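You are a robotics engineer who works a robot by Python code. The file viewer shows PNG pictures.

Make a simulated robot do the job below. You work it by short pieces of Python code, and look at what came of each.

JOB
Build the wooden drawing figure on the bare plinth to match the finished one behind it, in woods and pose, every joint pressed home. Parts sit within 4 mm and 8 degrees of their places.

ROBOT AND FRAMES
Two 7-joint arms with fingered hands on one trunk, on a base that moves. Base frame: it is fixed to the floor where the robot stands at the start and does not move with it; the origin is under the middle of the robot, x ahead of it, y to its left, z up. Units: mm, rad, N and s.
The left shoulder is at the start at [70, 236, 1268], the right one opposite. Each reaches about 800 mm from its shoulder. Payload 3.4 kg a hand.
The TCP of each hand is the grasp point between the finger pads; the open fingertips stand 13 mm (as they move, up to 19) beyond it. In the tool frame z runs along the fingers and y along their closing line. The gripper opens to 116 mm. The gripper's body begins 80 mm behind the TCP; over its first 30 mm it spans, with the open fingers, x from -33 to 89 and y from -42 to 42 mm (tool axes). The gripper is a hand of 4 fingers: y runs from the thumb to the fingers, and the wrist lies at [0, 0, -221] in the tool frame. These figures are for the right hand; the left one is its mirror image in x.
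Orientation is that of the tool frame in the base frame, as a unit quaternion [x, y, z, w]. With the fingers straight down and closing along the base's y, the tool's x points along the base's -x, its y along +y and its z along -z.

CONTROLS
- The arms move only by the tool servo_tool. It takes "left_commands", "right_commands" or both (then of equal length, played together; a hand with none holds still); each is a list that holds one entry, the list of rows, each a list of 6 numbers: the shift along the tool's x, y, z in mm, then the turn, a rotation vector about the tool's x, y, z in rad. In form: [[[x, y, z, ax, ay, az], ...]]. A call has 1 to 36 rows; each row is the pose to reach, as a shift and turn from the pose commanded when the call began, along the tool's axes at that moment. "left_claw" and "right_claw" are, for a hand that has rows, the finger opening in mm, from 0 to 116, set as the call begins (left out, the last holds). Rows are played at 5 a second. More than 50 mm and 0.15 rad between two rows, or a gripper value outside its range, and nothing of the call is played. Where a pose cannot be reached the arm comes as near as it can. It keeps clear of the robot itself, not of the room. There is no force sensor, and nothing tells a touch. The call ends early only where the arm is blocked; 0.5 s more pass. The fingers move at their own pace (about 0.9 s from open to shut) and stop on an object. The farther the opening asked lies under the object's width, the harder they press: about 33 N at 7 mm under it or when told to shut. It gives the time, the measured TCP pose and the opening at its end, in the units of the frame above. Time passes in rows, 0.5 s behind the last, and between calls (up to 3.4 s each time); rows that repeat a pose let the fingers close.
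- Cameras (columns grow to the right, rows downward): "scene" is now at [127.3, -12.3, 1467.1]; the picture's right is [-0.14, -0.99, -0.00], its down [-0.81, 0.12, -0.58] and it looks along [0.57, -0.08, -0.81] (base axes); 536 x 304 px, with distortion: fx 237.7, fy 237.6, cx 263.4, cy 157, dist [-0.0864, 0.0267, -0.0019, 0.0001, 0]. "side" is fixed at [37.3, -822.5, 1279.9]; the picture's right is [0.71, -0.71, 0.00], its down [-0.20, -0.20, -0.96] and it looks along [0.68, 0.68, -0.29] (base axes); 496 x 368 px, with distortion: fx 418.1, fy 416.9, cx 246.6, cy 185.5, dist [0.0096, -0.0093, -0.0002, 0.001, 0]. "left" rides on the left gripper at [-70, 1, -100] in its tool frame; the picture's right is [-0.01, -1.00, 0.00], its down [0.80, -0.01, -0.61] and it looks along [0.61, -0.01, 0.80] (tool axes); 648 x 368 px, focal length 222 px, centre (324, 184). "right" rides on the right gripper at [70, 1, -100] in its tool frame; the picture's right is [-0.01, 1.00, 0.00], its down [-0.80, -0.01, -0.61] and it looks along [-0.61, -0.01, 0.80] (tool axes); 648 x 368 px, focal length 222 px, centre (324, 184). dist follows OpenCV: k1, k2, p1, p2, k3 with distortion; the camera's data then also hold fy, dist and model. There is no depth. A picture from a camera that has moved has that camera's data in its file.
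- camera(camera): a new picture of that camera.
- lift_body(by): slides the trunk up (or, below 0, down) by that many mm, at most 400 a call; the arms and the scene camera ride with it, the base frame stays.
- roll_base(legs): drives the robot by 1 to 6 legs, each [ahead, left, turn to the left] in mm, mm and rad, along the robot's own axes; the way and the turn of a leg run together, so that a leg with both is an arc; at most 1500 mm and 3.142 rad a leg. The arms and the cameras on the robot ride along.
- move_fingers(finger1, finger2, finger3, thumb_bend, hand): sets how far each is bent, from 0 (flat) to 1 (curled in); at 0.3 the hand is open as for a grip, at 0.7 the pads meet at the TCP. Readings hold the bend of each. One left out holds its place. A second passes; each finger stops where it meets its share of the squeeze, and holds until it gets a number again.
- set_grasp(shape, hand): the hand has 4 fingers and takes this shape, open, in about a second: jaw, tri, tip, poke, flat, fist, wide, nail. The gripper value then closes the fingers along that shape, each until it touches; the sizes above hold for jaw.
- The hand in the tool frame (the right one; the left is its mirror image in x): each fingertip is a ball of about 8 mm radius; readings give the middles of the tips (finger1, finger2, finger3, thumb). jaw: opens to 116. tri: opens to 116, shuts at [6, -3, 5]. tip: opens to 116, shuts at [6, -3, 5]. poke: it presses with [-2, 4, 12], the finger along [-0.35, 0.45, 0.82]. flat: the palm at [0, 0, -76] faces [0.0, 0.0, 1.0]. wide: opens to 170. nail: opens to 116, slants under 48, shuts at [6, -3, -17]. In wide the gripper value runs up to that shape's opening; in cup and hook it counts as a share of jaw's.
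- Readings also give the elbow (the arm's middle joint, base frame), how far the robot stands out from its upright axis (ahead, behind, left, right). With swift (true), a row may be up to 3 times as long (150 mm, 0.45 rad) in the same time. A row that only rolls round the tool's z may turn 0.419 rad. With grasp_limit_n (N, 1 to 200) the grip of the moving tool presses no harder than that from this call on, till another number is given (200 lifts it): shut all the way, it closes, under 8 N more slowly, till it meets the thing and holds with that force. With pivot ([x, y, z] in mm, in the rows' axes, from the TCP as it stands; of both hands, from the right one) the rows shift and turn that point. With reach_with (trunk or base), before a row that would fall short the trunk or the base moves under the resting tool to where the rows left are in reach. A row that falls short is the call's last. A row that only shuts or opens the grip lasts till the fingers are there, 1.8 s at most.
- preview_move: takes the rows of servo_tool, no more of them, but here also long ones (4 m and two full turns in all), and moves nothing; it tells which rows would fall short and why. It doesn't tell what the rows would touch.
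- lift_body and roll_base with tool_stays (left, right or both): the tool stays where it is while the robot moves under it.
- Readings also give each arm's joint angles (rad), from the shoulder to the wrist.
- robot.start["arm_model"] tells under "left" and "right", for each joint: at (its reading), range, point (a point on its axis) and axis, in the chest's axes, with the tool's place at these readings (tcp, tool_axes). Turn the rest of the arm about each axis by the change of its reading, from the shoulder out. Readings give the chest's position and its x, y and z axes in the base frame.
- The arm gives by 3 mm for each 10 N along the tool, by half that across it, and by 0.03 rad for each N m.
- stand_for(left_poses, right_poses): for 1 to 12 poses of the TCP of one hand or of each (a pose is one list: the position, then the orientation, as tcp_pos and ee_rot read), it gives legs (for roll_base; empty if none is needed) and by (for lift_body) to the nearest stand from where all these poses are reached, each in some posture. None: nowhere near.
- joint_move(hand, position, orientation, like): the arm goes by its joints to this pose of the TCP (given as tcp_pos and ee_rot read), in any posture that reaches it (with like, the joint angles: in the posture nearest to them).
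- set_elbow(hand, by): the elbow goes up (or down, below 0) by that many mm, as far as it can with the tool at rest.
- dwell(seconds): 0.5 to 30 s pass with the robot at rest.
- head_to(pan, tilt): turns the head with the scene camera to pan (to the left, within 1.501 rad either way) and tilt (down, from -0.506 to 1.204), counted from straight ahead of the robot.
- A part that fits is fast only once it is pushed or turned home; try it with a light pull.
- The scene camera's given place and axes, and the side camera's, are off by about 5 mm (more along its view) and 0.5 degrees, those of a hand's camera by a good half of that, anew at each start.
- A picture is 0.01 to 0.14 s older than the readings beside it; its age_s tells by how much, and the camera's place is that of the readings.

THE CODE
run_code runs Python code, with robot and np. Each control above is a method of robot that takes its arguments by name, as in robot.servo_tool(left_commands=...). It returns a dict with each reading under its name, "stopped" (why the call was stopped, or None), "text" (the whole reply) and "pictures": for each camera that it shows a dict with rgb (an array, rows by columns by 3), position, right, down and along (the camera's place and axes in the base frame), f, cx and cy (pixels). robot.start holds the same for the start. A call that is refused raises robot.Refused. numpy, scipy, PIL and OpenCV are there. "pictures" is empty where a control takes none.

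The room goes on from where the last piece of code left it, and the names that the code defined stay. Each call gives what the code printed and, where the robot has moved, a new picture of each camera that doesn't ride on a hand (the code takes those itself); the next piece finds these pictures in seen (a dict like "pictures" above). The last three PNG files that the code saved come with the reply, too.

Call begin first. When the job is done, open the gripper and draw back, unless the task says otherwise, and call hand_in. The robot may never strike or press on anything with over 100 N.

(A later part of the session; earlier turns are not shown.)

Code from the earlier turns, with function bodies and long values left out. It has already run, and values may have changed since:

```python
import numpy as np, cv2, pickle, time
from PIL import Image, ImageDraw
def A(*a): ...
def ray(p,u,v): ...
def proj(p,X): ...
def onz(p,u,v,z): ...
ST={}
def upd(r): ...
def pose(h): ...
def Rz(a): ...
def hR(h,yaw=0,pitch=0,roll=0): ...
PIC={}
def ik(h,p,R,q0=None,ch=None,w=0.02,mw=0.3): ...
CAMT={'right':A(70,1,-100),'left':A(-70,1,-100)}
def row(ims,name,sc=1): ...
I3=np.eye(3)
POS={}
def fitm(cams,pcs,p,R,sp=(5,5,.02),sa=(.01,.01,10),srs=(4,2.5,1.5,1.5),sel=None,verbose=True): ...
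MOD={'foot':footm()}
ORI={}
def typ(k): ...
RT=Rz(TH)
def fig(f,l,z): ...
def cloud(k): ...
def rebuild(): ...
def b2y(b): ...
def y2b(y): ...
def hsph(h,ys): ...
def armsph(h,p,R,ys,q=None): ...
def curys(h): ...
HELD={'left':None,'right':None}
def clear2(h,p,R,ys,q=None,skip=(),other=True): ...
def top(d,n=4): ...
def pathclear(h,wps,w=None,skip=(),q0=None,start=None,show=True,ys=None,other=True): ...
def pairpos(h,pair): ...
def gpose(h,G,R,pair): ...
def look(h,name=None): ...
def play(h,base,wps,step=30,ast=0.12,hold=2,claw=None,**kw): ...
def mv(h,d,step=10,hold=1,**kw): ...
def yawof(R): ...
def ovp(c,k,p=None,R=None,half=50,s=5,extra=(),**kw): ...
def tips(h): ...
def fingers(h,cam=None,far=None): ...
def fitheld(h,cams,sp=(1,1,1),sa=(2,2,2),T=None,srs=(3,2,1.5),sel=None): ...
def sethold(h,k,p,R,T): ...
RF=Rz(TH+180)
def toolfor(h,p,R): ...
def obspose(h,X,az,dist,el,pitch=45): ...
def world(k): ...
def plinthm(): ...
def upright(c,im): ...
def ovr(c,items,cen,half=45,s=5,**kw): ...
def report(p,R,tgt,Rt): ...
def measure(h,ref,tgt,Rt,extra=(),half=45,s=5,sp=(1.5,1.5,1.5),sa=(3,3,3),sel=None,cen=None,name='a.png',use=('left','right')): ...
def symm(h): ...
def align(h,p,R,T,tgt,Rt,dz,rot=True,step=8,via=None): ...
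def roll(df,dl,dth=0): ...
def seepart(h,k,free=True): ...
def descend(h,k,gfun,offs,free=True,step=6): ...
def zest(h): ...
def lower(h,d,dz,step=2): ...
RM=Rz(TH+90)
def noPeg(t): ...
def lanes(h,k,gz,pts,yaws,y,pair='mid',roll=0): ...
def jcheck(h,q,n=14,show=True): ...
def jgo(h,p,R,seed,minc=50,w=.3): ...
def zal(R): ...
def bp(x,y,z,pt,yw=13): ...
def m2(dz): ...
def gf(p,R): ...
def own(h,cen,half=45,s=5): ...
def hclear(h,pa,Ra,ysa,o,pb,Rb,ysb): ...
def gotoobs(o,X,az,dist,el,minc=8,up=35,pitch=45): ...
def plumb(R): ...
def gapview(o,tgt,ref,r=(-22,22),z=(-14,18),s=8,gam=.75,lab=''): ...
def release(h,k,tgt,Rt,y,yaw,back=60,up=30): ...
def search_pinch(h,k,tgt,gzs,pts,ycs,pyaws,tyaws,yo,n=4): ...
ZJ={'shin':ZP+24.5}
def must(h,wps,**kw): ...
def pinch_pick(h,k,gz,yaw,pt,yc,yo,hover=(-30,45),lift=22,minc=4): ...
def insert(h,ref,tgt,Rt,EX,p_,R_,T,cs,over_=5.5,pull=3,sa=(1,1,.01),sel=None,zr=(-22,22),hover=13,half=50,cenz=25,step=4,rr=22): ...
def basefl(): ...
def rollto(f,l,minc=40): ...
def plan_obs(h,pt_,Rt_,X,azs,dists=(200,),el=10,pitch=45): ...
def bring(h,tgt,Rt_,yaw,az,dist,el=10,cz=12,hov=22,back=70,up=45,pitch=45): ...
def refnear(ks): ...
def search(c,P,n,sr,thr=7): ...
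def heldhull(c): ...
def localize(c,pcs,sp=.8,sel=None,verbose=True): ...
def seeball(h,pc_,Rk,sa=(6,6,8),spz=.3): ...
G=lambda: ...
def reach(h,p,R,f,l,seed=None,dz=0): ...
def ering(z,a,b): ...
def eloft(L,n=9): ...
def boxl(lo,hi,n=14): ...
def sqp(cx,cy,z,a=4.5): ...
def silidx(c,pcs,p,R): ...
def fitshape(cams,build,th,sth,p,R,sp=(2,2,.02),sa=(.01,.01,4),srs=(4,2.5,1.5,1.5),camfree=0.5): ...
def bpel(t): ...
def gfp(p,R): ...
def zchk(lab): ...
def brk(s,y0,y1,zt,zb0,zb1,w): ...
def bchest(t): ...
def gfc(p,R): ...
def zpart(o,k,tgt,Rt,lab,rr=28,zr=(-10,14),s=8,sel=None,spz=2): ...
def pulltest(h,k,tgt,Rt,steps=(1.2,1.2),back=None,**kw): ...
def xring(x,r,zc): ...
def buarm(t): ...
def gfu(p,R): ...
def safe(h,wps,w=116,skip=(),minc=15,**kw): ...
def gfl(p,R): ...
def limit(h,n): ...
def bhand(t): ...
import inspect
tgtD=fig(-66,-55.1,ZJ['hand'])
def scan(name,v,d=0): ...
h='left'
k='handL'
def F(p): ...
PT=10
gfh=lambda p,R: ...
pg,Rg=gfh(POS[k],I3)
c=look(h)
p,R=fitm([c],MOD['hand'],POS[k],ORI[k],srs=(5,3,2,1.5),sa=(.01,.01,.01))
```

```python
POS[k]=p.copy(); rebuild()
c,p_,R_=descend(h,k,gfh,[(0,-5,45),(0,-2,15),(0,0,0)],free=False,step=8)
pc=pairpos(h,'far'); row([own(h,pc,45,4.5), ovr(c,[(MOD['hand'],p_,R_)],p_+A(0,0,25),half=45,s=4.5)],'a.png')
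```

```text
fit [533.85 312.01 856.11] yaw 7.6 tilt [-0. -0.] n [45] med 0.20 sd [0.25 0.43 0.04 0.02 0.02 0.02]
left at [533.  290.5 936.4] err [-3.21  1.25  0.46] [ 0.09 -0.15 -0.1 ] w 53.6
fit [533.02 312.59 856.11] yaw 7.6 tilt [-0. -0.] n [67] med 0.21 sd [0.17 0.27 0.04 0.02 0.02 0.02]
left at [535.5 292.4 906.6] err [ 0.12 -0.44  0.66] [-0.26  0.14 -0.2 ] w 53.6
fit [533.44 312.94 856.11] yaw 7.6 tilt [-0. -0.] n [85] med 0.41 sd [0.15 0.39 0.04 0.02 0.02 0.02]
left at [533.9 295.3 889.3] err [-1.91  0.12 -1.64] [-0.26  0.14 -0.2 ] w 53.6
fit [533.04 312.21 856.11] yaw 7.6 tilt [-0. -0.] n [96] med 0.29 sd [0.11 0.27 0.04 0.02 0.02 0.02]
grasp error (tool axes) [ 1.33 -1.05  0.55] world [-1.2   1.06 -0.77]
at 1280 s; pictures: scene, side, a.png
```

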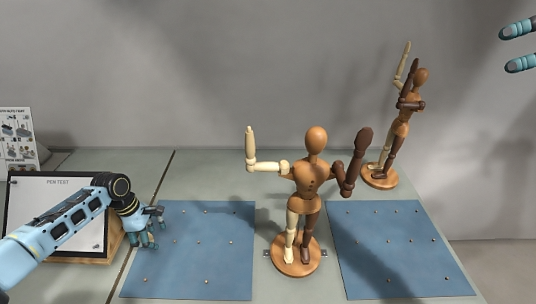

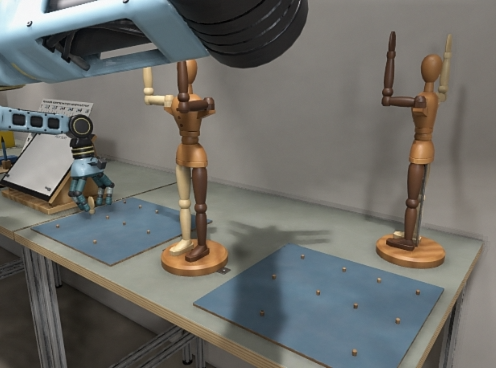

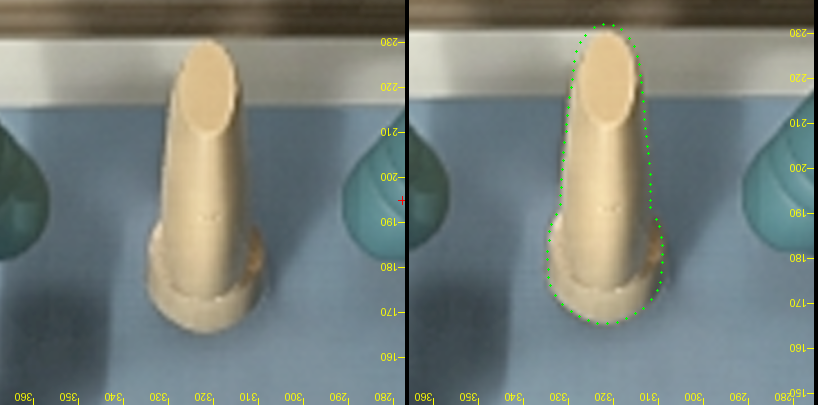

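```python
c,p_,R_=descend(h,k,gfh,[(0,0,0.3)],free=False,step=4)
fingers(h,far=y2b(17))
limit(h,2); fingers(h,far=.72); fingers(h,far=.72)
def zown(lab):
    c=look(h); p,R=fitm([c],MOD['hand'],p_,R_,sp=(.3,.3,4),sa=(.01,.01,.01),srs=(6,4,2,1.5),verbose=False); print(lab,p-p_,c['T'][0]); return own(h,pairpos(h,'far'),45,4.5)
ims=[zown('0')]
for i in range(3): mv(h,(0,0,1.5),step=1.2,hold=1)
ims.append(zown('4.5')); row(ims,'a.png'); print(ST['left_fingertips'])
```

```text
fit [533.04 312.19 856.1 ] yaw 7.6 tilt [-0. -0.] n [95] med 0.30 sd [0.11 0.26 0.04 0.02 0.02 0.02]
left at [536.8 294.4 890.8] err [ 1.39 -0.04 -0.43] [ 0.25 -0.1   0.39] w 53.6
fit [533.53 311.84 856.11] yaw 7.6 tilt [-0. -0.] n [93] med 0.31 sd [0.12 0.27 0.04 0.02 0.02 0.02]
grasp error (tool axes) [-0.15  1.03 -0.13] world [1.03 0.01 0.15]
tips [[-18.7, 35.4, 5.1], [18.8, 18.1, 5.4], [18.5, -18.8, 4.5], [-19.2, -34.8, 5.0]] bend [0.52, 0.63, 0.63, 0.52] w 53.6 None
tips [[-18.7, 35.4, 5.1], [18.8, 15.3, 4.6], [19.8, -15.1, 4.4], [-19.2, -34.8, 5.0]] bend [0.52, 0.65, 0.65, 0.52] w 53.6 None
tips [[-18.7, 35.4, 5.1], [18.3, 12.7, 4.4], [19.4, -12.8, 3.9], [-19.2, -34.8, 5.0]] bend [0.52, 0.67, 0.67, 0.52] w 53.6 None
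0 [ 0.54  0.47 -0.66] [537.03 293.74 890.88]
left at [536.1 294.9 893.2] err [-0.7  0.9  1.1] [ 0.01 -0.01 -0.09] w 53.6
left at [536.  294.7 893.6] err [-0.1 -0.2 -1.1] [0. 0. 0.] w 53.6
left at [535.7 293.8 894.8] err [-0.3 -0.9 -0.3] [-0.    0.01  0.16] w 53.6
4.5 [-0.25  0.13  3.16] [536.17 293.18 895.22]
[[-18.7, 35.4, 5.1], [18.3, 12.7, 4.4], [19.4, -12.8, 3.9], [-19.2, -34.8, 5.0]]
at 1287 s; pictures: scene, side, a.png
```

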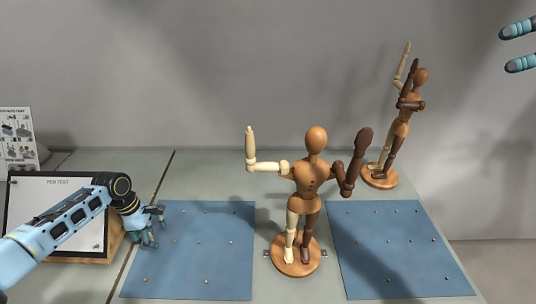

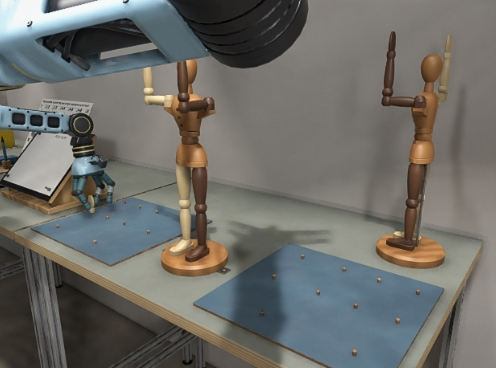

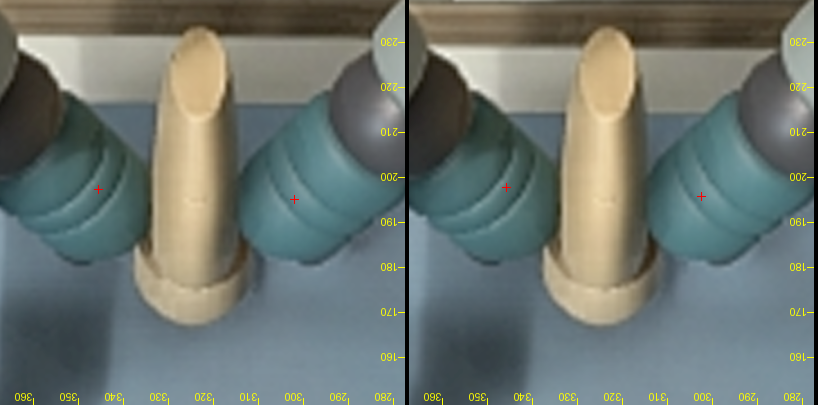

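```python
limit(h,200); fingers(h,far=.72)
c=look(h); sethold(h,k,p_+A(0,0,4),ORI[k],c['T'])
ims=[own(h,pairpos(h,'far'),45,4.5)]
mv(h,(0,0,22),step=4); ims.append(own(h,pairpos(h,'far'),45,4.5))
b=pose(h); must(h,[(b[0]+A(0,-15,60),b[1]),(b[0]+A(0,-40,200),b[1]),(b[0]+A(10,-60,330),b[1])],minc=10,hold=1,step=22)
ims.append(own(h,pairpos(h,'far'),45,4.5)); row(ims,'a.png')
tgtL=fig(0,121.1,ZJ['hand']); Rt_=Rz(7.6)@HELD[h][2].T; pt_=tgtL-Rt_@HELD[h][1]; print(pt_, ST['trunk travel left (down, up)'])
for (f,l) in [(-570,60),(-550,60),(-550,100),(-530,100),(-530,140)]:
  for dz in (110,):
    out=[]
    for hz in (0,45):
        q,e,mg=reach(h,pt_+A(0,0,hz),Rt_,f,l,dz=dz); out.append('%s %.1f %.2f'%(np.round(q,2),e,mg))
    print(f,l,dz,out)
    for az in (10,20,30):
        po,Ro=obspose('right',tgtL+A(0,0,12),az,200,3,48)
        q,e,mg=reach('right',po,Ro,f,l,dz=dz); print('     obs',az,np.round(q,2),'%.1f %.2f'%(e,mg),top(clear2('right',po,Ro,(94,94),None,other=False),2))
```

```text
tips [[-18.7, 35.4, 5.1], [19.0, 10.2, 6.0], [18.4, -10.9, 6.0], [-19.2, -34.8, 5.0]] bend [0.52, 0.67, 0.67, 0.52] w 53.6 None
in hand [24.45 -0.19 31.41]
left at [536.1 294.3 916.6] err [ 0.4  0.4 -0.2] [ 0.09 -0.07  0.01] w 53.6
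clear [('easel', 24.2), ('table', 56.3), ('mpegs', 67.9), ('foreL', 177.0)] ikerr 0.0 margin 0.18 q [ 1.82  0.85 -1.43  1.35  1.81 -1.83  0.58]
left at [ 550.   236.  1246.8] err [3.9 1.7 0.2] [0. 0. 0.] w 53.6
   q [1.644, 0.822, -1.164, 1.344, 1.669, -1.934, 0.586]
[ 549.6   -30.98 1322.02] [-813.0, 127.0]
-570 60 110 ['[ 1.83  0.21 -1.6   0.96  1.88 -1.61  0.79] 0.0 0.40', '[ 1.96  0.15 -1.72  0.84  2.05 -1.65  0.72] 0.0 0.36']
     obs 10 [ 1.32  0.13 -1.29  1.89 -2.62  1.84  2.97] 0.0 0.04 [('handD', 57.4), ('head', 58.3)]
     obs 20 [ 1.28  0.27 -1.25  2.01 -2.57  1.7   2.81] 0.0 0.19 [('head', 40.8), ('handD', 46.7)]
     obs 30 [ 1.24  0.41 -1.19  2.08 -2.49  1.54  2.63] 0.0 0.37 [('head', 26.0), ('handD', 34.4)]
-550 60 110 ['[ 1.83  0.28 -1.58  1.12  1.87 -1.6   0.87] 0.0 0.40', '[ 1.97  0.23 -1.68  1.02  2.03 -1.63  0.82] 0.0 0.38']
     obs 10 [ 1.3   0.12 -1.29  1.95 -2.62  1.9   3.  ] 0.0 0.00 [('handD', 57.4), ('head', 58.3)]
     obs 20 [ 1.27  0.27 -1.25  2.07 -2.58  1.76  2.85] 0.0 0.15 [('head', 40.8), ('handD', 46.7)]
     obs 30 [ 1.23  0.41 -1.19  2.15 -2.5   1.6   2.67] 0.0 0.34 [('head', 26.0), ('handD', 34.4)]
-550 100 110 ['[ 1.82  0.15 -1.56  1.01  1.86 -1.6   0.89] 0.0 0.40', '[ 1.96  0.1  -1.67  0.89  2.03 -1.64  0.83] 0.0 0.37']
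     obs 10 [ 1.27  0.26 -1.25  2.08 -2.61  1.9   2.97] 0.0 0.03 [('handD', 57.4), ('head', 58.3)]
     obs 20 [ 1.23  0.41 -1.2   2.19 -2.55  1.74  2.81] 0.0 0.19 [('head', 40.8), ('handD', 46.7)]
     obs 30 [ 1.17  0.55 -1.12  2.24 -2.47  1.57  2.61] 0.0 0.27 [('head', 26.0), ('handD', 34.4)]
-530 100 110 ['[ 1.82  0.21 -1.54  1.15  1.85 -1.6   0.97] 0.0 0.41', '[ 1.96  0.17 -1.64  1.05  2.01 -1.62  0.92] 0.0 0.39']
     obs 10 [ 1.25  0.24 -1.26  2.14 -2.62  1.96  3.  ] 0.0 0.00 [('handD', 57.4), ('head', 58.3)]
     obs 20 [ 1.23  0.4  -1.21  2.25 -2.56  1.8   2.85] 0.0 0.15 [('head', 40.8), ('handD', 46.7)]
     obs 30 [ 1.17  0.55 -1.13  2.31 -2.48  1.61  2.66] 0.0 0.21 [('head', 26.0), ('handD', 34.4)]
-530 140 110 ['[ 1.81  0.07 -1.53  1.02  1.84 -1.6   0.98] 0.0 0.41', '[ 1.95  0.02 -1.63  0.9   2.01 -1.63  0.92] 0.0 0.38']
     obs 10 [ 1.22  0.39 -1.21  2.26 -2.6   1.94  2.97] 0.0 0.03 [('handD', 57.4), ('head', 58.3)]
     obs 20 [ 1.18  0.56 -1.14  2.35 -2.53  1.76  2.8 ] 0.0 0.16 [('head', 40.8), ('handD', 46.7)]
     obs 30 [ 1.1   0.71 -1.04  2.39 -2.43  1.57  2.59] 0.0 0.12 [('head', 26.0), ('handD', 34.4)]
at 1294 s; pictures: scene, side, a.png
```

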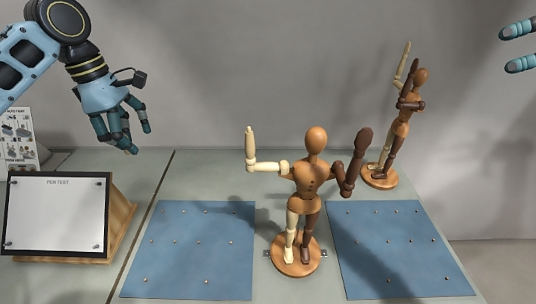

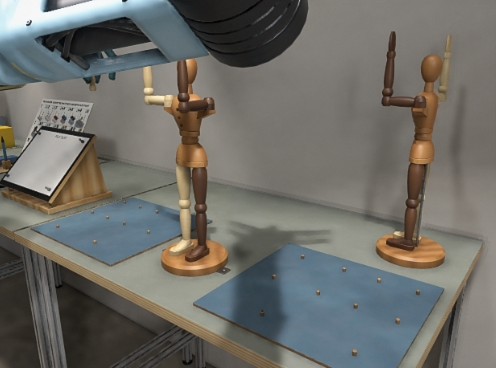

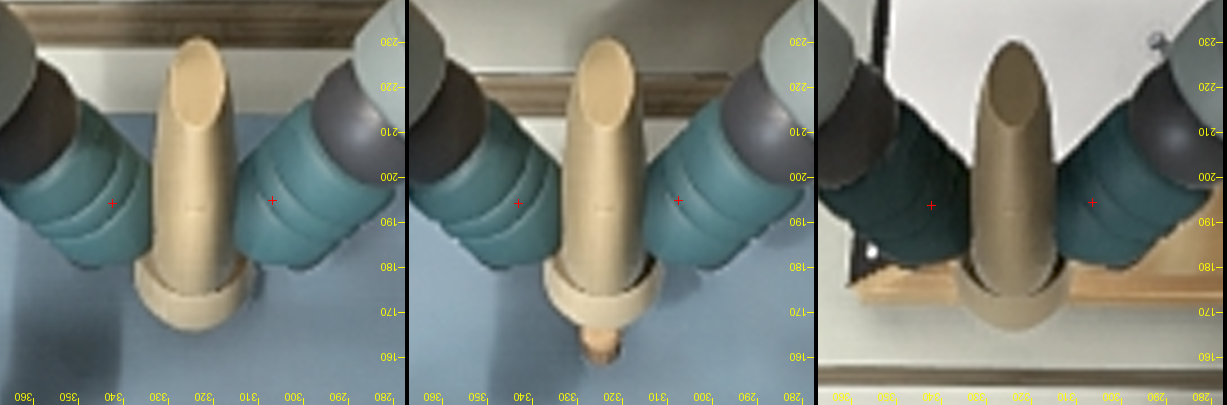

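```python
upd(robot.lift_body(by=110))
rollto(-565,70)
upd(robot.set_grasp(shape='jaw',hand='right')); print(curys('right'))
print(ST['chest position'],F(pose('left')[0]),F(pose('right')[0]))
for az in (18,22,26):
  for dist in (200,220):
    p,R=obspose('right',tgtL+A(0,0,12),az,dist,3,48); q,e,mg=ik('right',p,R,A(ST['right_joint angles']),w=.1)
    print(az,dist,F(p),top(clear2('right',p,R,curys('right'),q,other=False),2),'hands',round(min(hclear(h,pt_+A(0,0,dz),Rt_,curys(h),'right',p,R,curys('right')) for dz in(0,25))),q,'%.1f %.2f'%(e,mg))
```

```text
roll clear [('foreL', 195.8), ('elbowL', 220.0), ('uarmL', 228.9), ('handD', 240.4)]
base -4.1 -136.5 0.139 fig [-562.66   71.38    0.  ] None chest z 1416.2
(np.float64(67.9), np.float64(66.8))
[-1.7, -138.8, 1417.0] [ -35.4  344.3 1356.4] [-109.2 -287.5 1558.5]
18 200 [ -77.1  106.  1294.5] [('head', 44.0), ('neck', 75.7)] hands 28 [ 1.29  0.28 -1.26  2.04 -2.57  1.74  2.87] 0.0 0.13
18 220 [ -96.8  102.4 1295.5] [('head', 57.2), ('handD', 74.3)] hands 40 [ 1.28  0.29 -1.26  2.11 -2.57  1.8   2.9 ] 0.0 0.10
22 200 [ -75.9  100.6 1294.5] [('head', 38.4), ('neck', 69.9)] hands 29 [ 1.27  0.34 -1.24  2.08 -2.55  1.68  2.8 ] 0.0 0.20
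22 220 [ -95.2   95.7 1295.5] [('head', 50.4), ('foreD', 69.2)] hands 41 [ 1.27  0.35 -1.24  2.15 -2.55  1.73  2.83] 0.0 0.17
26 200 [ -74.3   95.4 1294.5] [('head', 33.0), ('neck', 63.1)] hands 31 [ 1.25  0.4  -1.22  2.11 -2.52  1.62  2.72] 0.0 0.28
26 220 [ -93.2   89.1 1295.5] [('head', 43.7), ('foreD', 62.0)] hands 42 [ 1.24  0.42 -1.21  2.18 -2.52  1.66  2.76] 0.0 0.25
at 1299 s; pictures: scene, side
```

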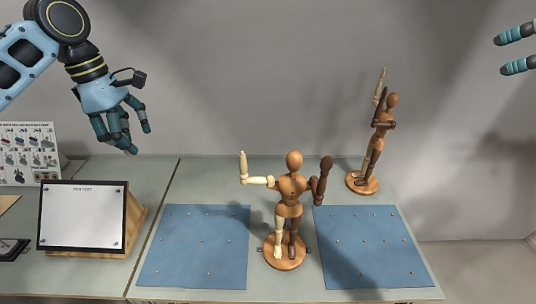

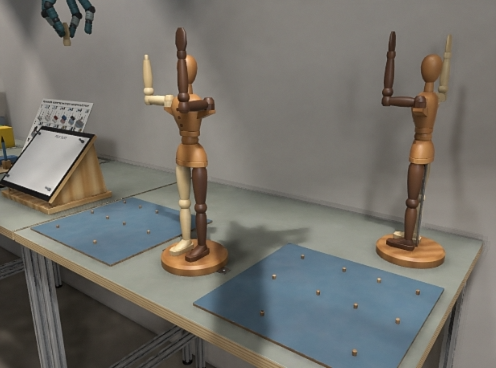

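```python
po,Ro=obspose('right',tgtL+A(0,0,12),22,220,3,48)
must('right',[(fig(-100,-100,1500),hR('right',28,50,180)),(fig(-110,85,1450),Ro)],minc=25,hold=1,step=30)
must('right',[(po+Rz(22)@A(-15,0,60),Ro),(po,Ro)],minc=20,hold=1,step=20)
ref=plinthm()+refnear(['pelvis','chest','uarmD','uarmL','neck','head','elbowD','elbowL','foreD','foreL'])
bring(h,tgtL,Rt_,-82.4,None,220,hov=22,back=70,up=45)
EX=[(MOD[typ('foreL')],POS['foreL'],ORI['foreL'])]
p_,R_,T,cs=measure(h,ref,tgtL,Rz(7.6),EX,half=50,s=6,sa=(3,3,2),cen=tgtL+A(0,0,25))
```

```text
clear [('handD', 104.9), ('otherarm', 125.9), ('foreD', 145.4), ('head', 161.0)] ikerr 0.0 margin 0.10 q [ 1.9   0.4  -1.25  2.02 -1.93  1.67  2.9 ]
right at [ 445.2  -61.8 1449.4] err [ 2.47  1.02 -0.6 ] [-0.08  0.18 -0.07] w 116.0
   q [1.791, 0.363, -1.147, 2.025, -2.004, 1.773, 2.861]
clear [('head', 50.4), ('handD', 67.3), ('foreD', 70.7), ('neck', 81.3)] ikerr 0.0 margin 0.07 q [ 1.29  0.37 -1.26  2.16 -2.52  1.72  2.85]
right at [ 454.7  -49.2 1293.8] err [-1.26  1.06 -1.72] [-0.11 -0.24 -0.11] w 116.0
   q [1.548, 0.407, -1.443, 2.166, -2.365, 1.604, 3.019]
clear [('foreL', 12.8), ('otherarm', 49.8), ('elbowL', 70.2), ('head', 83.6)] ikerr 0.0 margin 0.11 q [ 1.96  0.16 -1.76  0.93  2.07 -1.59  0.77]
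left at [ 550.   -37.  1341.7] err [ 0.4  -6.02 -2.32] [ 0.16  0.28 -0.37] w 53.6
   q [1.754, 0.145, -1.319, 0.927, 1.669, -1.777, 0.829]
loc left [ 0.21 -1.1  -0.48]
loc right [-0.22  0.22  0.12]
fit [ 546.85  -17.15 1305.18] yaw 6.7 tilt [0.61 0.02] n [77, 75] med 0.31 sd [0.31 0.26 0.26 0.59 0.48 3.46]
offset f,l,z [-0.74 -4.68 18.28] rot about f,l,z [ 0.05  0.61 -0.88]
at 1308 s; pictures: scene, side, a.png
```

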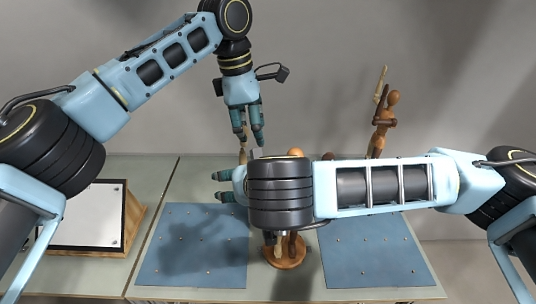

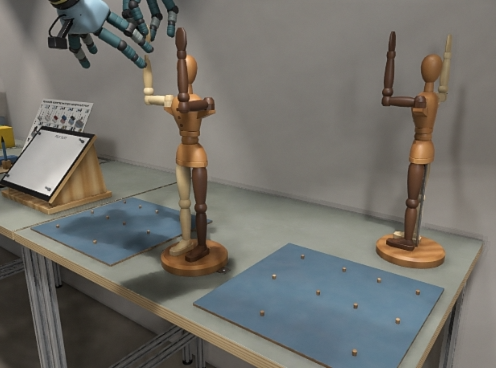

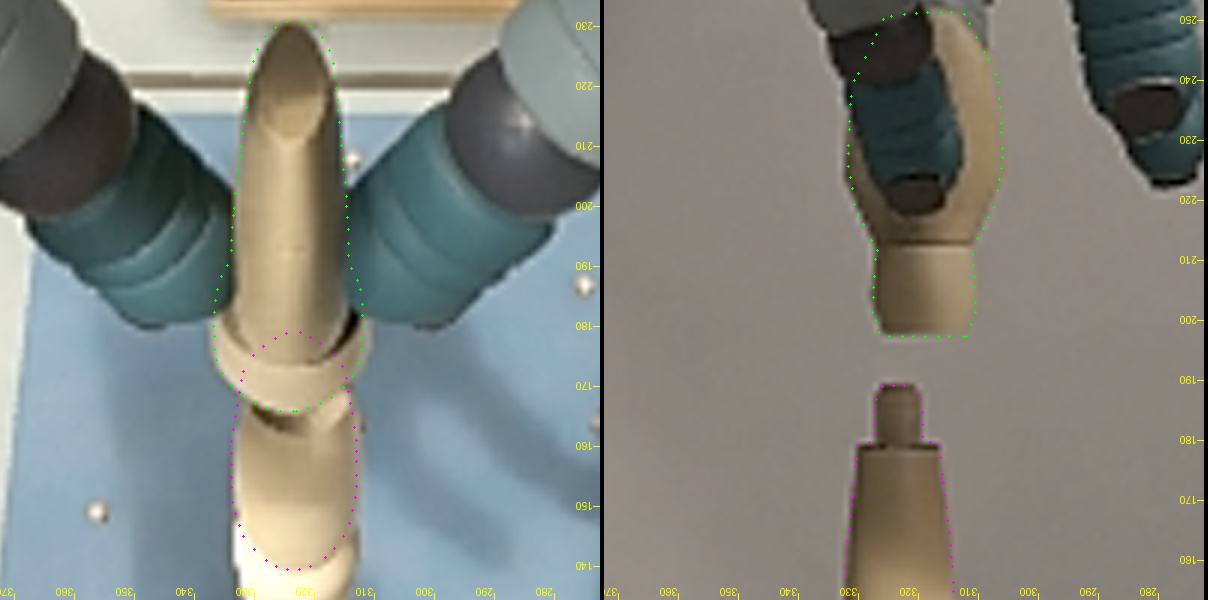

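```python
sethold(h,k,p_,R_,T)
align(h,p_,R_,T,tgtL,Rz(7.6),18,step=3)
p_,R_,T,cs=measure(h,ref,tgtL,Rz(7.6),EX,half=50,s=6,sa=(2,2,1),cen=tgtL+A(0,0,25))
```

```text
in hand [24.55 -0.65 33.47]
left at [ 550.5  -29.7 1341.6] err [ 0.54  1.05 -0.43] [-0.04 -0.19 -0.13] w 53.6
loc left [ 0.12 -0.96 -0.58]
loc right [-0.2  0.4  0.1]
fit [ 547.7   -11.07 1305.64] yaw 7.7 tilt [-0.66 -0.48] n [74, 77] med 0.32 sd [0.34 0.35 0.28 0.64 0.49 1.84]
offset f,l,z [ 0.92  1.23 18.74] rot about f,l,z [ 0.39 -0.72  0.12]
at 1309 s; pictures: scene, side, a.png
```

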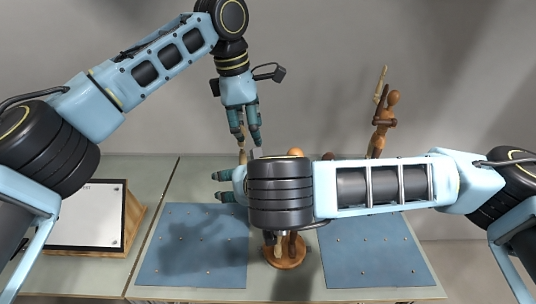

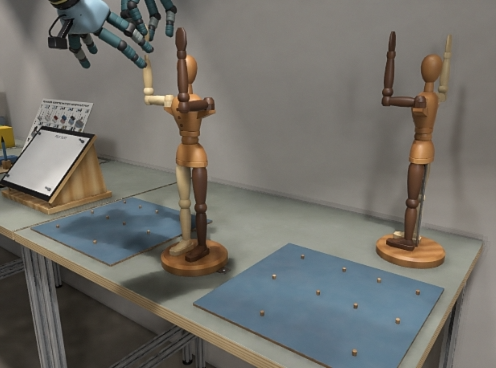

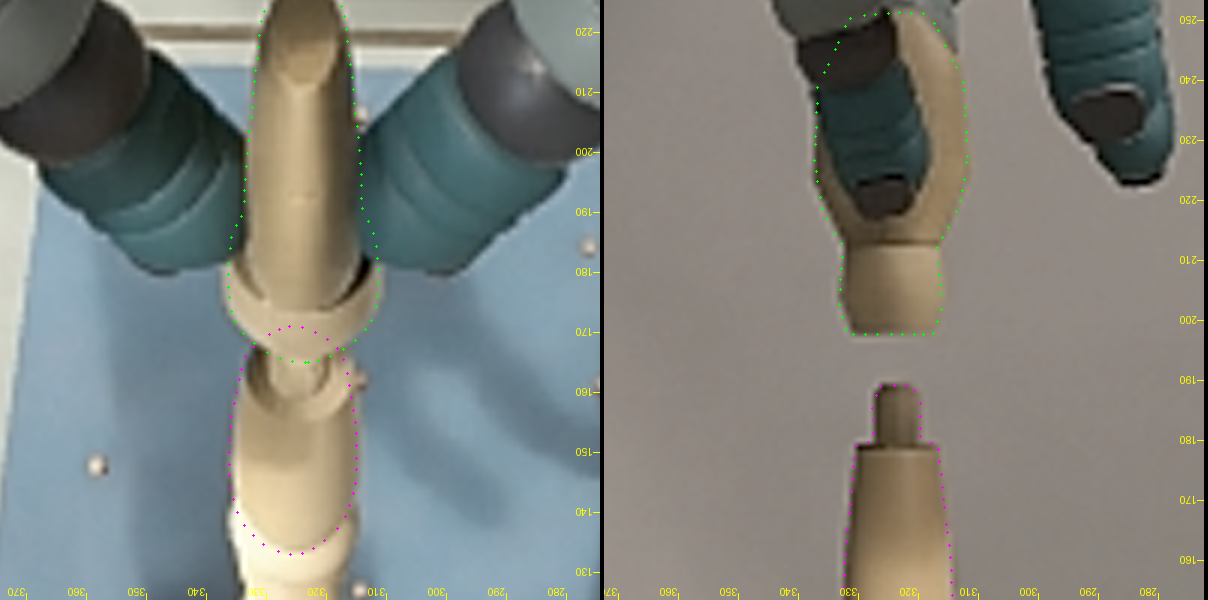

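```python
p_,R_,T,cs=insert(h,ref,tgtL,Rz(7.6),EX,p_,R_,T,cs,over_=2.5,pull=0,sa=(1,1,.5),half=45,cenz=20,zr=(-18,22),rr=20,step=2)
```

```text
in hand [23.82 -0.32 33.17]
left at [ 549.1  -30.3 1337.5] err [-0.71 -0.47  0.78] [-0.   -0.15  0.15] w 53.6
loc left [-0.9  -0.39 -0.25]
loc right [-0.25  0.21  0.13]
fit [ 546.98  -11.43 1300.89] yaw 7.8 tilt [0.4  0.77] n [72, 75] med 0.30 sd [0.27 0.3  0.33 0.81 0.43 0.99]
offset f,l,z [ 0.15  0.97 13.99] rot about f,l,z [-0.71  0.5   0.17]
left at [ 550.   -30.  1326.4] err [ 0.92  1.28 -1.61] [0. 0. 0.] w 53.6
loc left [ 0.27 -0.36 -0.57]
loc right [-0.15  0.4   0.08]
fit [ 546.72  -12.18 1291.12] yaw 7.7 tilt [ 0.33 -0.71] n [71, 70] med 0.36 sd [0.26 0.3  0.44 0.78 0.4  0.99]
offset f,l,z [-0.21  0.26  4.22] rot about f,l,z [0.75 0.23 0.08]
left at [ 549.5  -31.1 1322.3] err [-0.5  -1.1   2.62] [ 0.09 -0.07  0.01] w 53.6
loc left [ 0.49 -0.05 -0.5 ]
loc right [-0.46  0.41  0.21]
fit [ 546.37  -12.76 1285.46] yaw 7.7 tilt [-0.14 -0.73] n [63, 65] med 0.43 sd [0.32 0.41 0.43 0.72 0.48 0.99]
offset f,l,z [-0.63 -0.26 -1.44] rot about f,l,z [ 0.7  -0.23  0.06]
PRESSED [-0.63 -0.26 -1.44] [ 549.18  -31.12 1322.51]
left at [ 548.6  -31.4 1324.1] err [-0.9 -0.3 -0.7] [ 0.07  0.09 -0.01] w 53.6
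at 1314 s; pictures: scene, side, a.png, b.png
```

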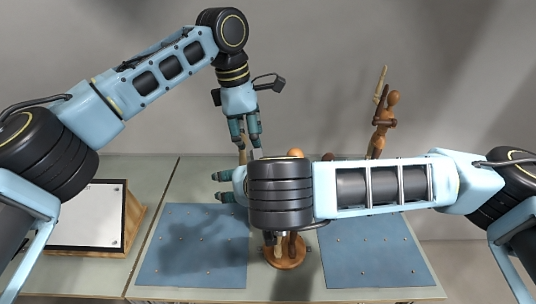

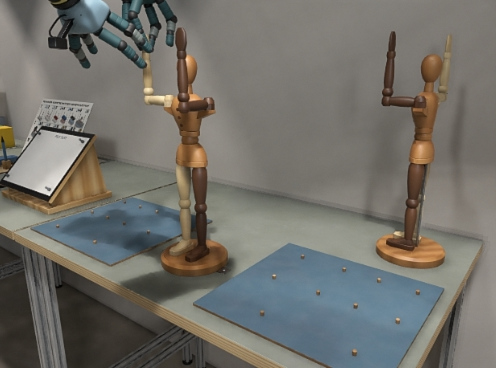

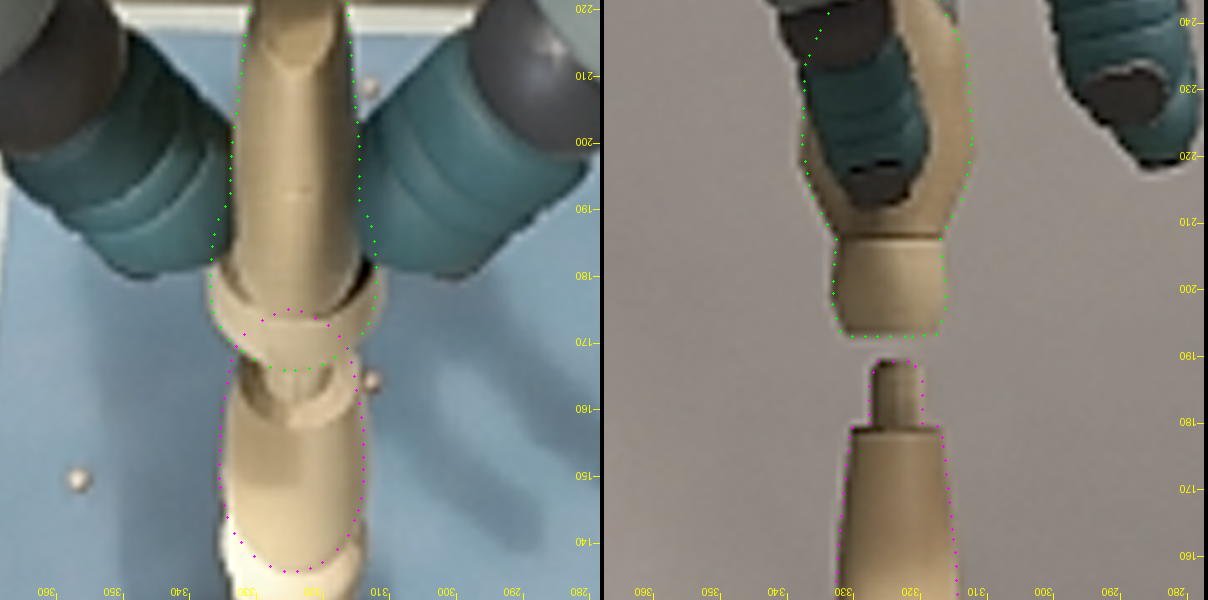

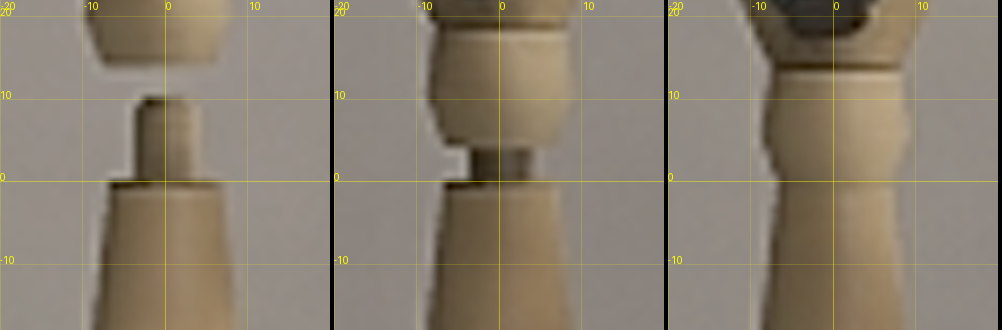

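```python
fingers(h,far=y2b(15)); 
im0=zpart('right',k,tgtL,Rz(7.6),'open',rr=20,zr=(-18,30),s=8)
limit(h,2); fingers(h,far=.72); fingers(h,far=.72)
pulltest(h,k,tgtL,Rz(7.6),steps=(1.5,1.5,1.5),back=4.5,rr=20,zr=(-18,30),s=8)
row([im0],'a.png'); print(ST['left_fingertips'])
```

```text
tips [[-18.7, 35.4, 5.1], [19.1, 16.2, 4.9], [20.1, -16.1, 4.9], [-19.2, -34.8, 5.0]] bend [0.52, 0.64, 0.65, 0.52] w 53.6 None
open [-0.02 -0.12  0.25]
tips [[-18.7, 35.4, 5.1], [19.5, 12.8, 5.7], [19.4, -11.5, 4.4], [-19.2, -34.8, 5.0]] bend [0.52, 0.66, 0.67, 0.52] w 53.6 None
tips [[-18.7, 35.4, 5.1], [19.5, 12.8, 5.7], [19.4, -11.5, 4.4], [-19.2, -34.8, 5.0]] bend [0.52, 0.66, 0.68, 0.52] w 53.6 None
cmd 0 [-0.03 -0.04  0.06]
left at [ 548.6  -30.6 1325.4] err [-0.6  1.6 -0.3] [0. 0. 0.] w 53.6
cmd 1.5 [-0.07  0.02  0.02]
left at [ 550.1  -31.6 1325.6] err [ 1.5 -1.  -1.3] [0. 0. 0.] w 53.6
cmd 3.0 [-0.09  0.05  0.19]
left at [ 547.9  -31.3 1327.6] err [-2.2  0.3  0.5] [0. 0. 0.] w 53.6
cmd 4.5 [-0.08 -0.14  0.29]
left at [ 548.5  -30.7 1323.8] err [0.6 0.6 0.7] [0.16 0.01 0.  ] w 53.6
[[-18.7, 35.4, 5.1], [18.7, 13.1, 4.0], [19.4, -11.4, 4.9], [-19.2, -34.8, 5.0]]
at 1321 s; pictures: scene, side, b.png, a.png
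```

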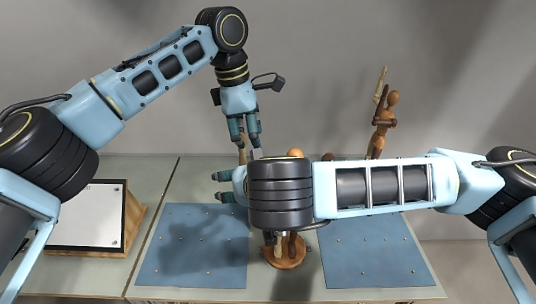

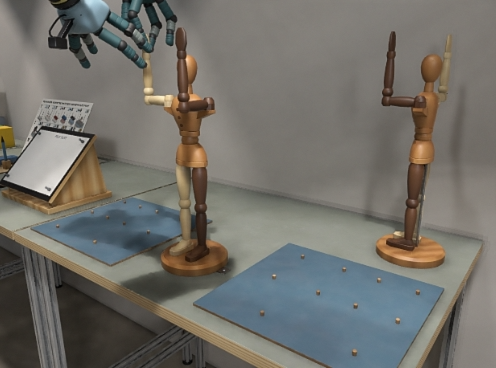

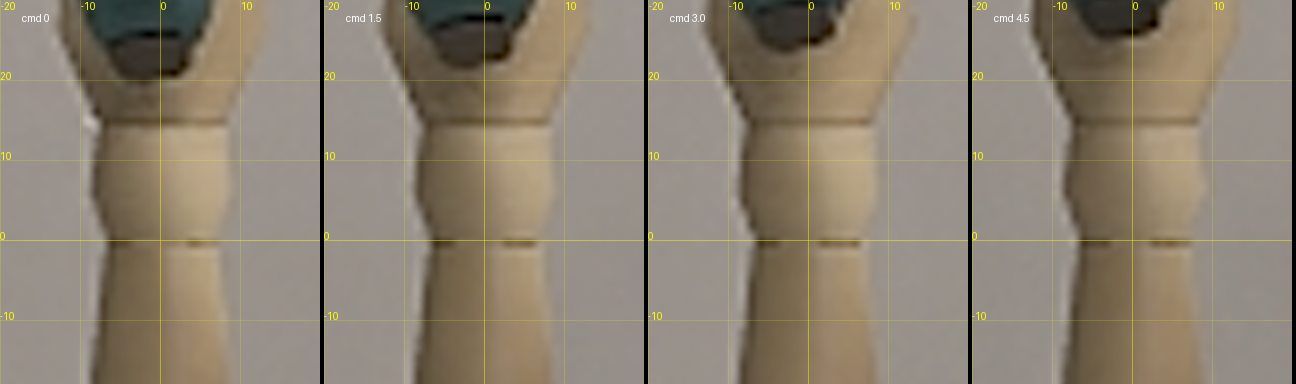

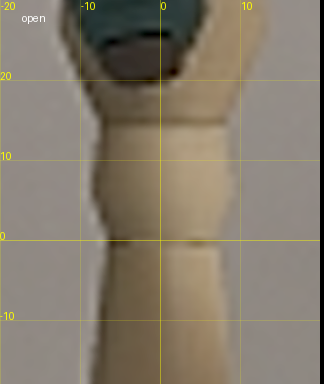

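```python
limit(h,200); fingers(h,far=y2b(26))
HELD[h]=None; POS[k],ORI[k]=tgtL.copy(),Rz(7.6); rebuild()
b=pose(h); must(h,[(b[0]+A(0,0,20),b[1]),(b[0]+A(0,5,48),b[1])],minc=1.5,hold=1,step=8)
cs=[localize(look(x),ref) for x in('left','right')]
p,R=fitm(cs,MOD['hand'],tgtL,Rz(7.6),sp=(1.5,1.5,1.5),sa=(2,2,5),srs=(3,2,1.5)); report(p,R,tgtL,Rz(7.6))
row([ovr(c,[(MOD['hand'],tgtL,Rz(7.6))]+EX,tgtL+A(0,0,20),half=50,s=6) for c in cs],'a.png')
Image.fromarray(cs[1]['rgb'][::-1,::-1]).resize((1296,736),Image.BICUBIC).save('b.png')
```

```text
tips [[-18.7, 35.4, 5.1], [19.6, 26.8, 5.4], [19.3, -27.1, 4.9], [-19.2, -34.8, 5.0]] bend [0.52, 0.57, 0.57, 0.52] w 53.6 None
clear [('handL', 13.0), ('foreL', 28.9), ('otherarm', 45.6), ('head', 78.5)] ikerr 0.0 margin 0.25 q [ 1.87  0.15 -1.45  0.87  1.82 -1.76  0.8 ]
left at [ 548.1  -25.5 1371.6] err [-0.3  0.1 -0.1] [0. 0. 0.] w 53.6
   q [1.803, 0.148, -1.302, 0.888, 1.688, -1.819, 0.819]
loc left [-0.09  0.7  -0.13]
loc right [-0.2   0.42  0.12]
fit [ 547.28  -12.42 1286.88] yaw 12.1 tilt [0.52 0.33] n [53, 88] med 0.28 sd [0.37 0.41 0.3  0.77 0.67 3.51]
offset f,l,z [ 0.32 -0.05 -0.02] rot about f,l,z [-0.23  0.57  4.48]
at 1324 s; pictures: scene, side, a.png, b.png
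```

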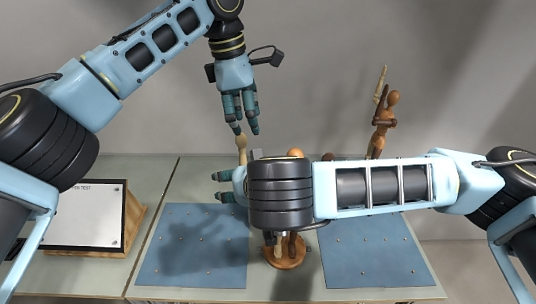

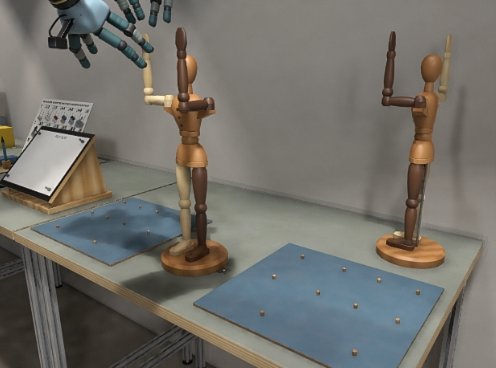

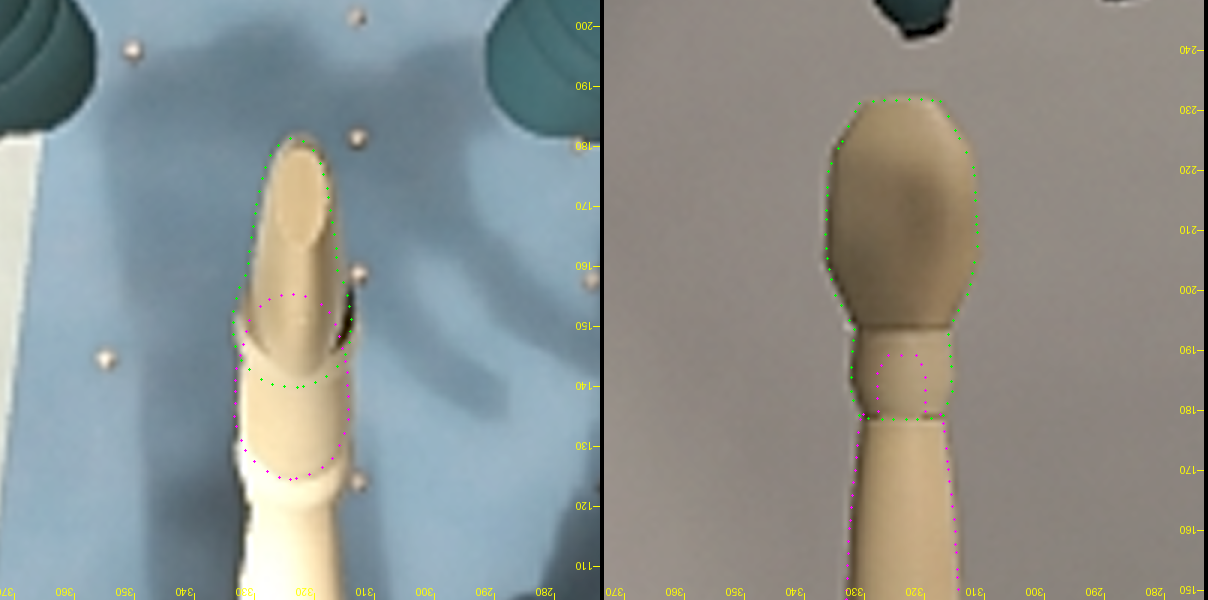

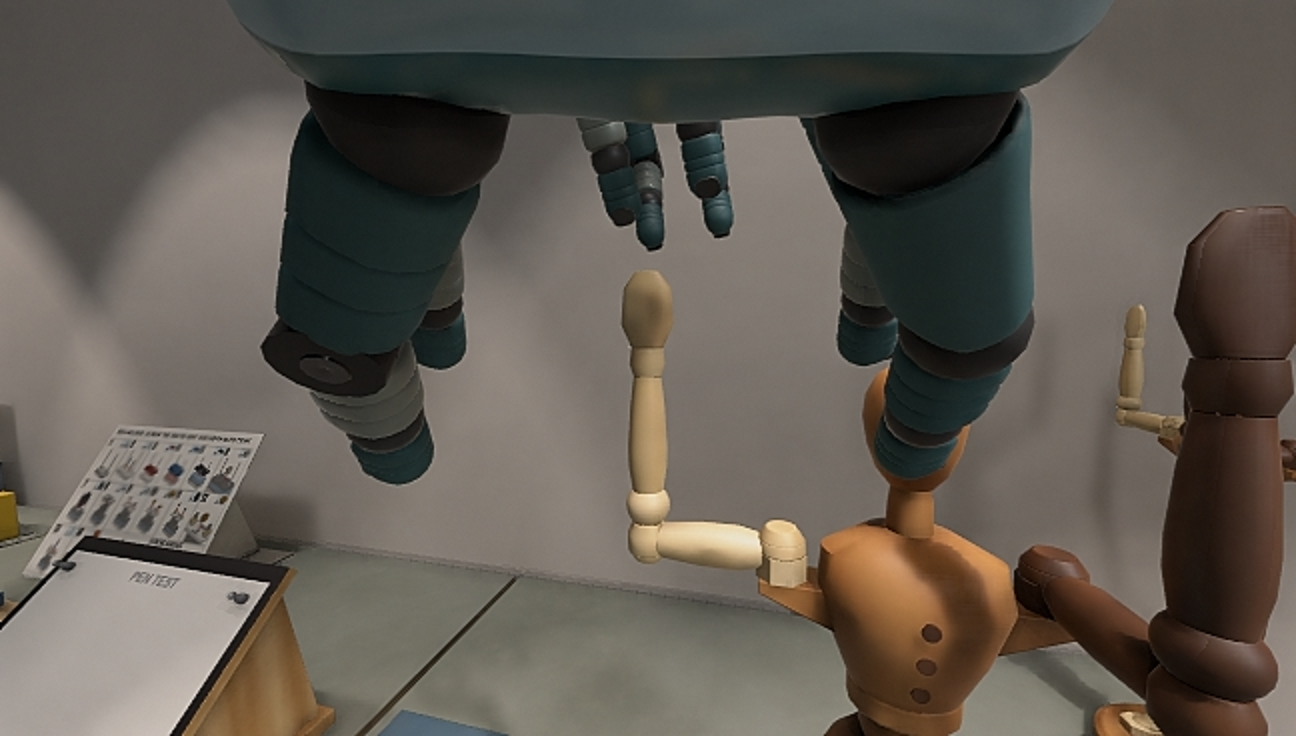

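```python
b=pose('right'); must('right',[(b[0]+Rz(22)@A(-15,0,60),b[1]),(fig(-110,85,1450),b[1]),(fig(-100,-100,1500),hR('right',28,50,180)),(fig(-100,-330,1500),hR('right',28,50,180))],minc=20,hold=0,step=25)
def topcam(h,X,hgt,yaw):
    R=hR(h,yaw,37,0); return A(X)+A(0,0,hgt)-R@CAMT[h],R
res={}
ims=[]
for kk,tg_ in(('handL',tgtL),('handD',tgtD)):
    p,R=topcam('left',tg_+A(0,0,52),175,-40)
    b=pose('left')
    must('left',[(b[0]+A(0,0,30),b[1]),(p,R)],minc=15,hold=2,step=20)
    c=localize(look('left'),ref); PIC['top_'+kk]=c
    p1,R1=fitm([c],MOD['hand'],tg_,Rz(7.6),sp=(1.5,1.5,.3),sa=(.3,.3,10),srs=(3,2,1.5)); report(p1,R1,tg_,Rz(7.6))
    ims.append(ovr(c,[],tg_+A(0,0,40),half=30,s=8)); ims.append(ovr(c,[(MOD['hand'],tg_,Rz(7.6))],tg_+A(0,0,40),half=30,s=8))
row(ims[:2],'a.png'); row(ims[2:],'b.png')
```

```text
clear [('otherarm', 43.7), ('head', 58.5), ('handD', 67.2), ('foreD', 71.7)] ikerr 0.0 margin 0.04 q [ 1.71  1.58 -0.93  1.83 -1.32  1.45  1.57]
right at [ 509.1 -472.6 1500. ] err [1.28 0.2  0.  ] [ 0.13  0.07 -0.11] w 116.0
   q [1.388, 1.581, -0.602, 1.84, -1.319, 1.445, 1.581]
clear [('handL', 35.3), ('foreL', 75.3), ('head', 115.9), ('elbowL', 131.9)] ikerr 0.0 margin 0.17 q [ 1.81  0.62 -1.4   1.59  1.67 -1.23  1.75]
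left at [ 549.9  -14.9 1392.5] err [0.31 1.03 0.59] [-0.22  0.21 -0.07] w 53.6
   q [1.669, 0.6, -1.203, 1.595, 1.553, -1.354, 1.754]
loc left [-0.05 -0.39 -0.5 ]
fit [ 547.87  -12.24 1286.88] yaw 8.5 tilt [-0.08  0.07] n [46] med 0.14 sd [0.29 0.41 0.59 0.56 0.53 1.76]
offset f,l,z [ 0.93  0.05 -0.02] rot about f,l,z [-0.08 -0.07  0.91]
clear [('handD', 35.3), ('handL', 49.6), ('foreD', 75.3), ('head', 85.6)] ikerr 0.0 margin 0.54 q [ 1.77  0.14 -1.3   1.5   1.41 -1.33  2.14]
left at [ 507.4 -198.9 1392.7] err [-0.2   0.44  0.79] [ 0.11 -0.26  0.  ] w 53.6
   q [1.78, 0.157, -1.302, 1.522, 1.415, -1.328, 2.147]
loc left [-0.27 -0.31 -0.76]
fit [ 504.39 -195.88 1286.91] yaw 7.8 tilt [0.11 0.07] n [45] med 0.13 sd [0.31 0.42 0.59 0.57 0.55 1.64]
offset f,l,z [-0.58  0.02  0.01] rot about f,l,z [-0.05  0.12  0.2 ]
at 1337 s; pictures: scene, side, a.png, b.png
```

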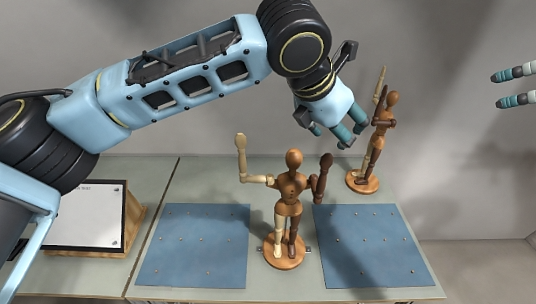

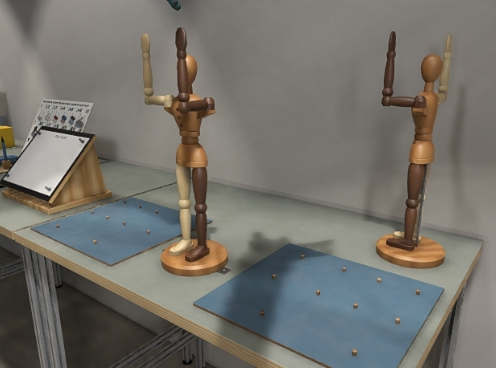

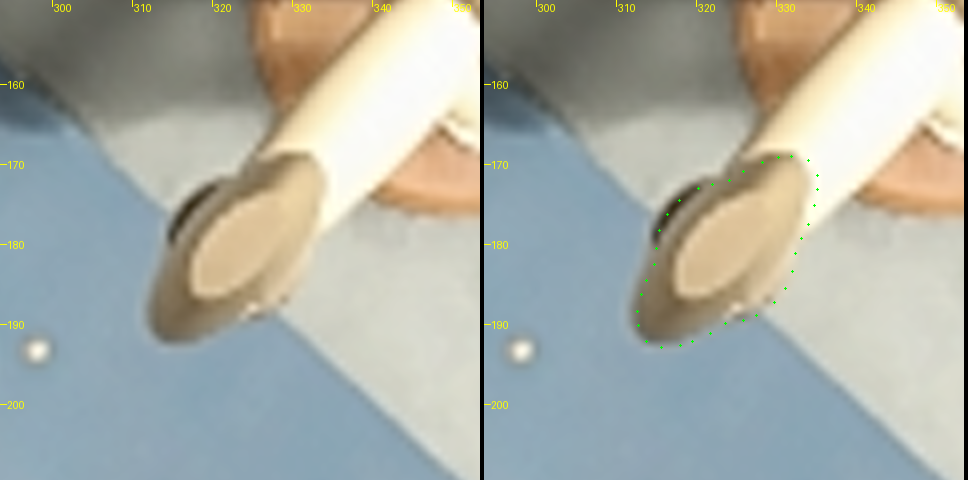

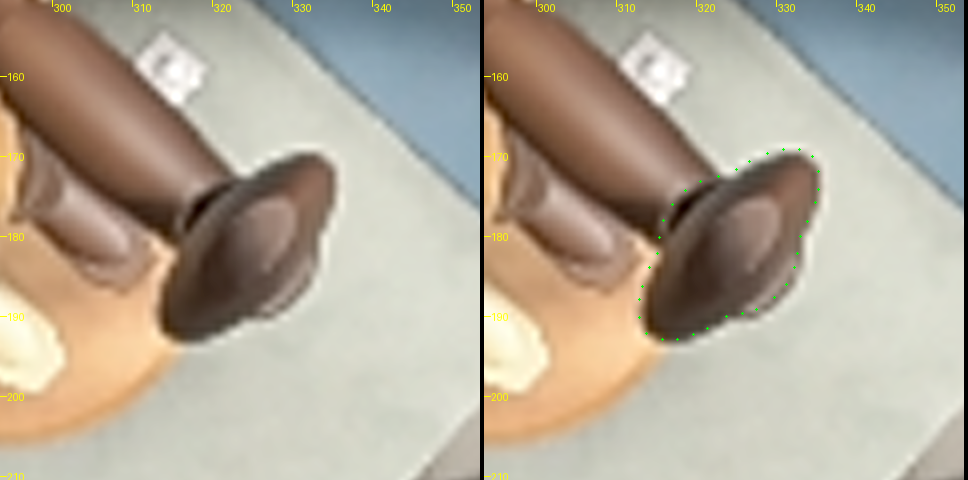

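```python
b=pose('left'); must('left',[(b[0]+A(0,0,60),b[1]),(fig(-70,330,1470),hR('left',-20,45,0))],minc=20,hold=0,step=30)
upd(robot.set_grasp(shape='jaw',hand='left'))
allk=[kk for kk in POS if typ(kk) in MOD and np.linalg.norm(POS[kk][:2]-fig(0,0,0)[:2])<140]; print(len(allk),allk)
Tm=RM@RF.T; print(Tm)
onmodel=[(MOD[typ(kk)],A(937,-460,0)+Tm@(POS[kk]-fig(0,0,0)),Tm@ORI[kk]) for kk in allk]
ims=[]
for n_ in ('M1','M2','M3'):
    c_=PIC[n_]; ims.append(ovr(c_,onmodel,A(937,-460,1110),half=150,s=2.2))
row(ims,'a.png')
ims=[ovr(PIC[n_],[],A(937,-460,1110),half=150,s=2.2) for n_ in ('M1','M2','M3')]
row(ims,'b.png')
```

```text
clear [('handD', 49.8), ('foreD', 90.7), ('head', 103.4), ('handL', 109.8)] ikerr 0.0 margin 0.49 q [ 1.71  1.26 -0.99  1.95  1.69 -1.45  1.84]
left at [ 449.1  188.3 1468.8] err [-0.71  2.97 -1.2 ] [-0.22  0.4  -0.07] w 53.6
   q [1.663, 1.267, -0.946, 1.96, 1.689, -1.457, 1.838]
20 ['thighL', 'shinD', 'foreL', 'kneeL', 'elbowD', 'head', 'thighD', 'shinL', 'foreD', 'kneeD', 'elbowL', 'neck', 'footD', 'footL', 'pelvis', 'chest', 'uarmL', 'uarmD', 'handD', 'handL']
[[ 0.  1.  0.]
 [-1.  0.  0.]
 [ 0.  0.  1.]]
at 1342 s; pictures: scene, side, a.png, b.png
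```

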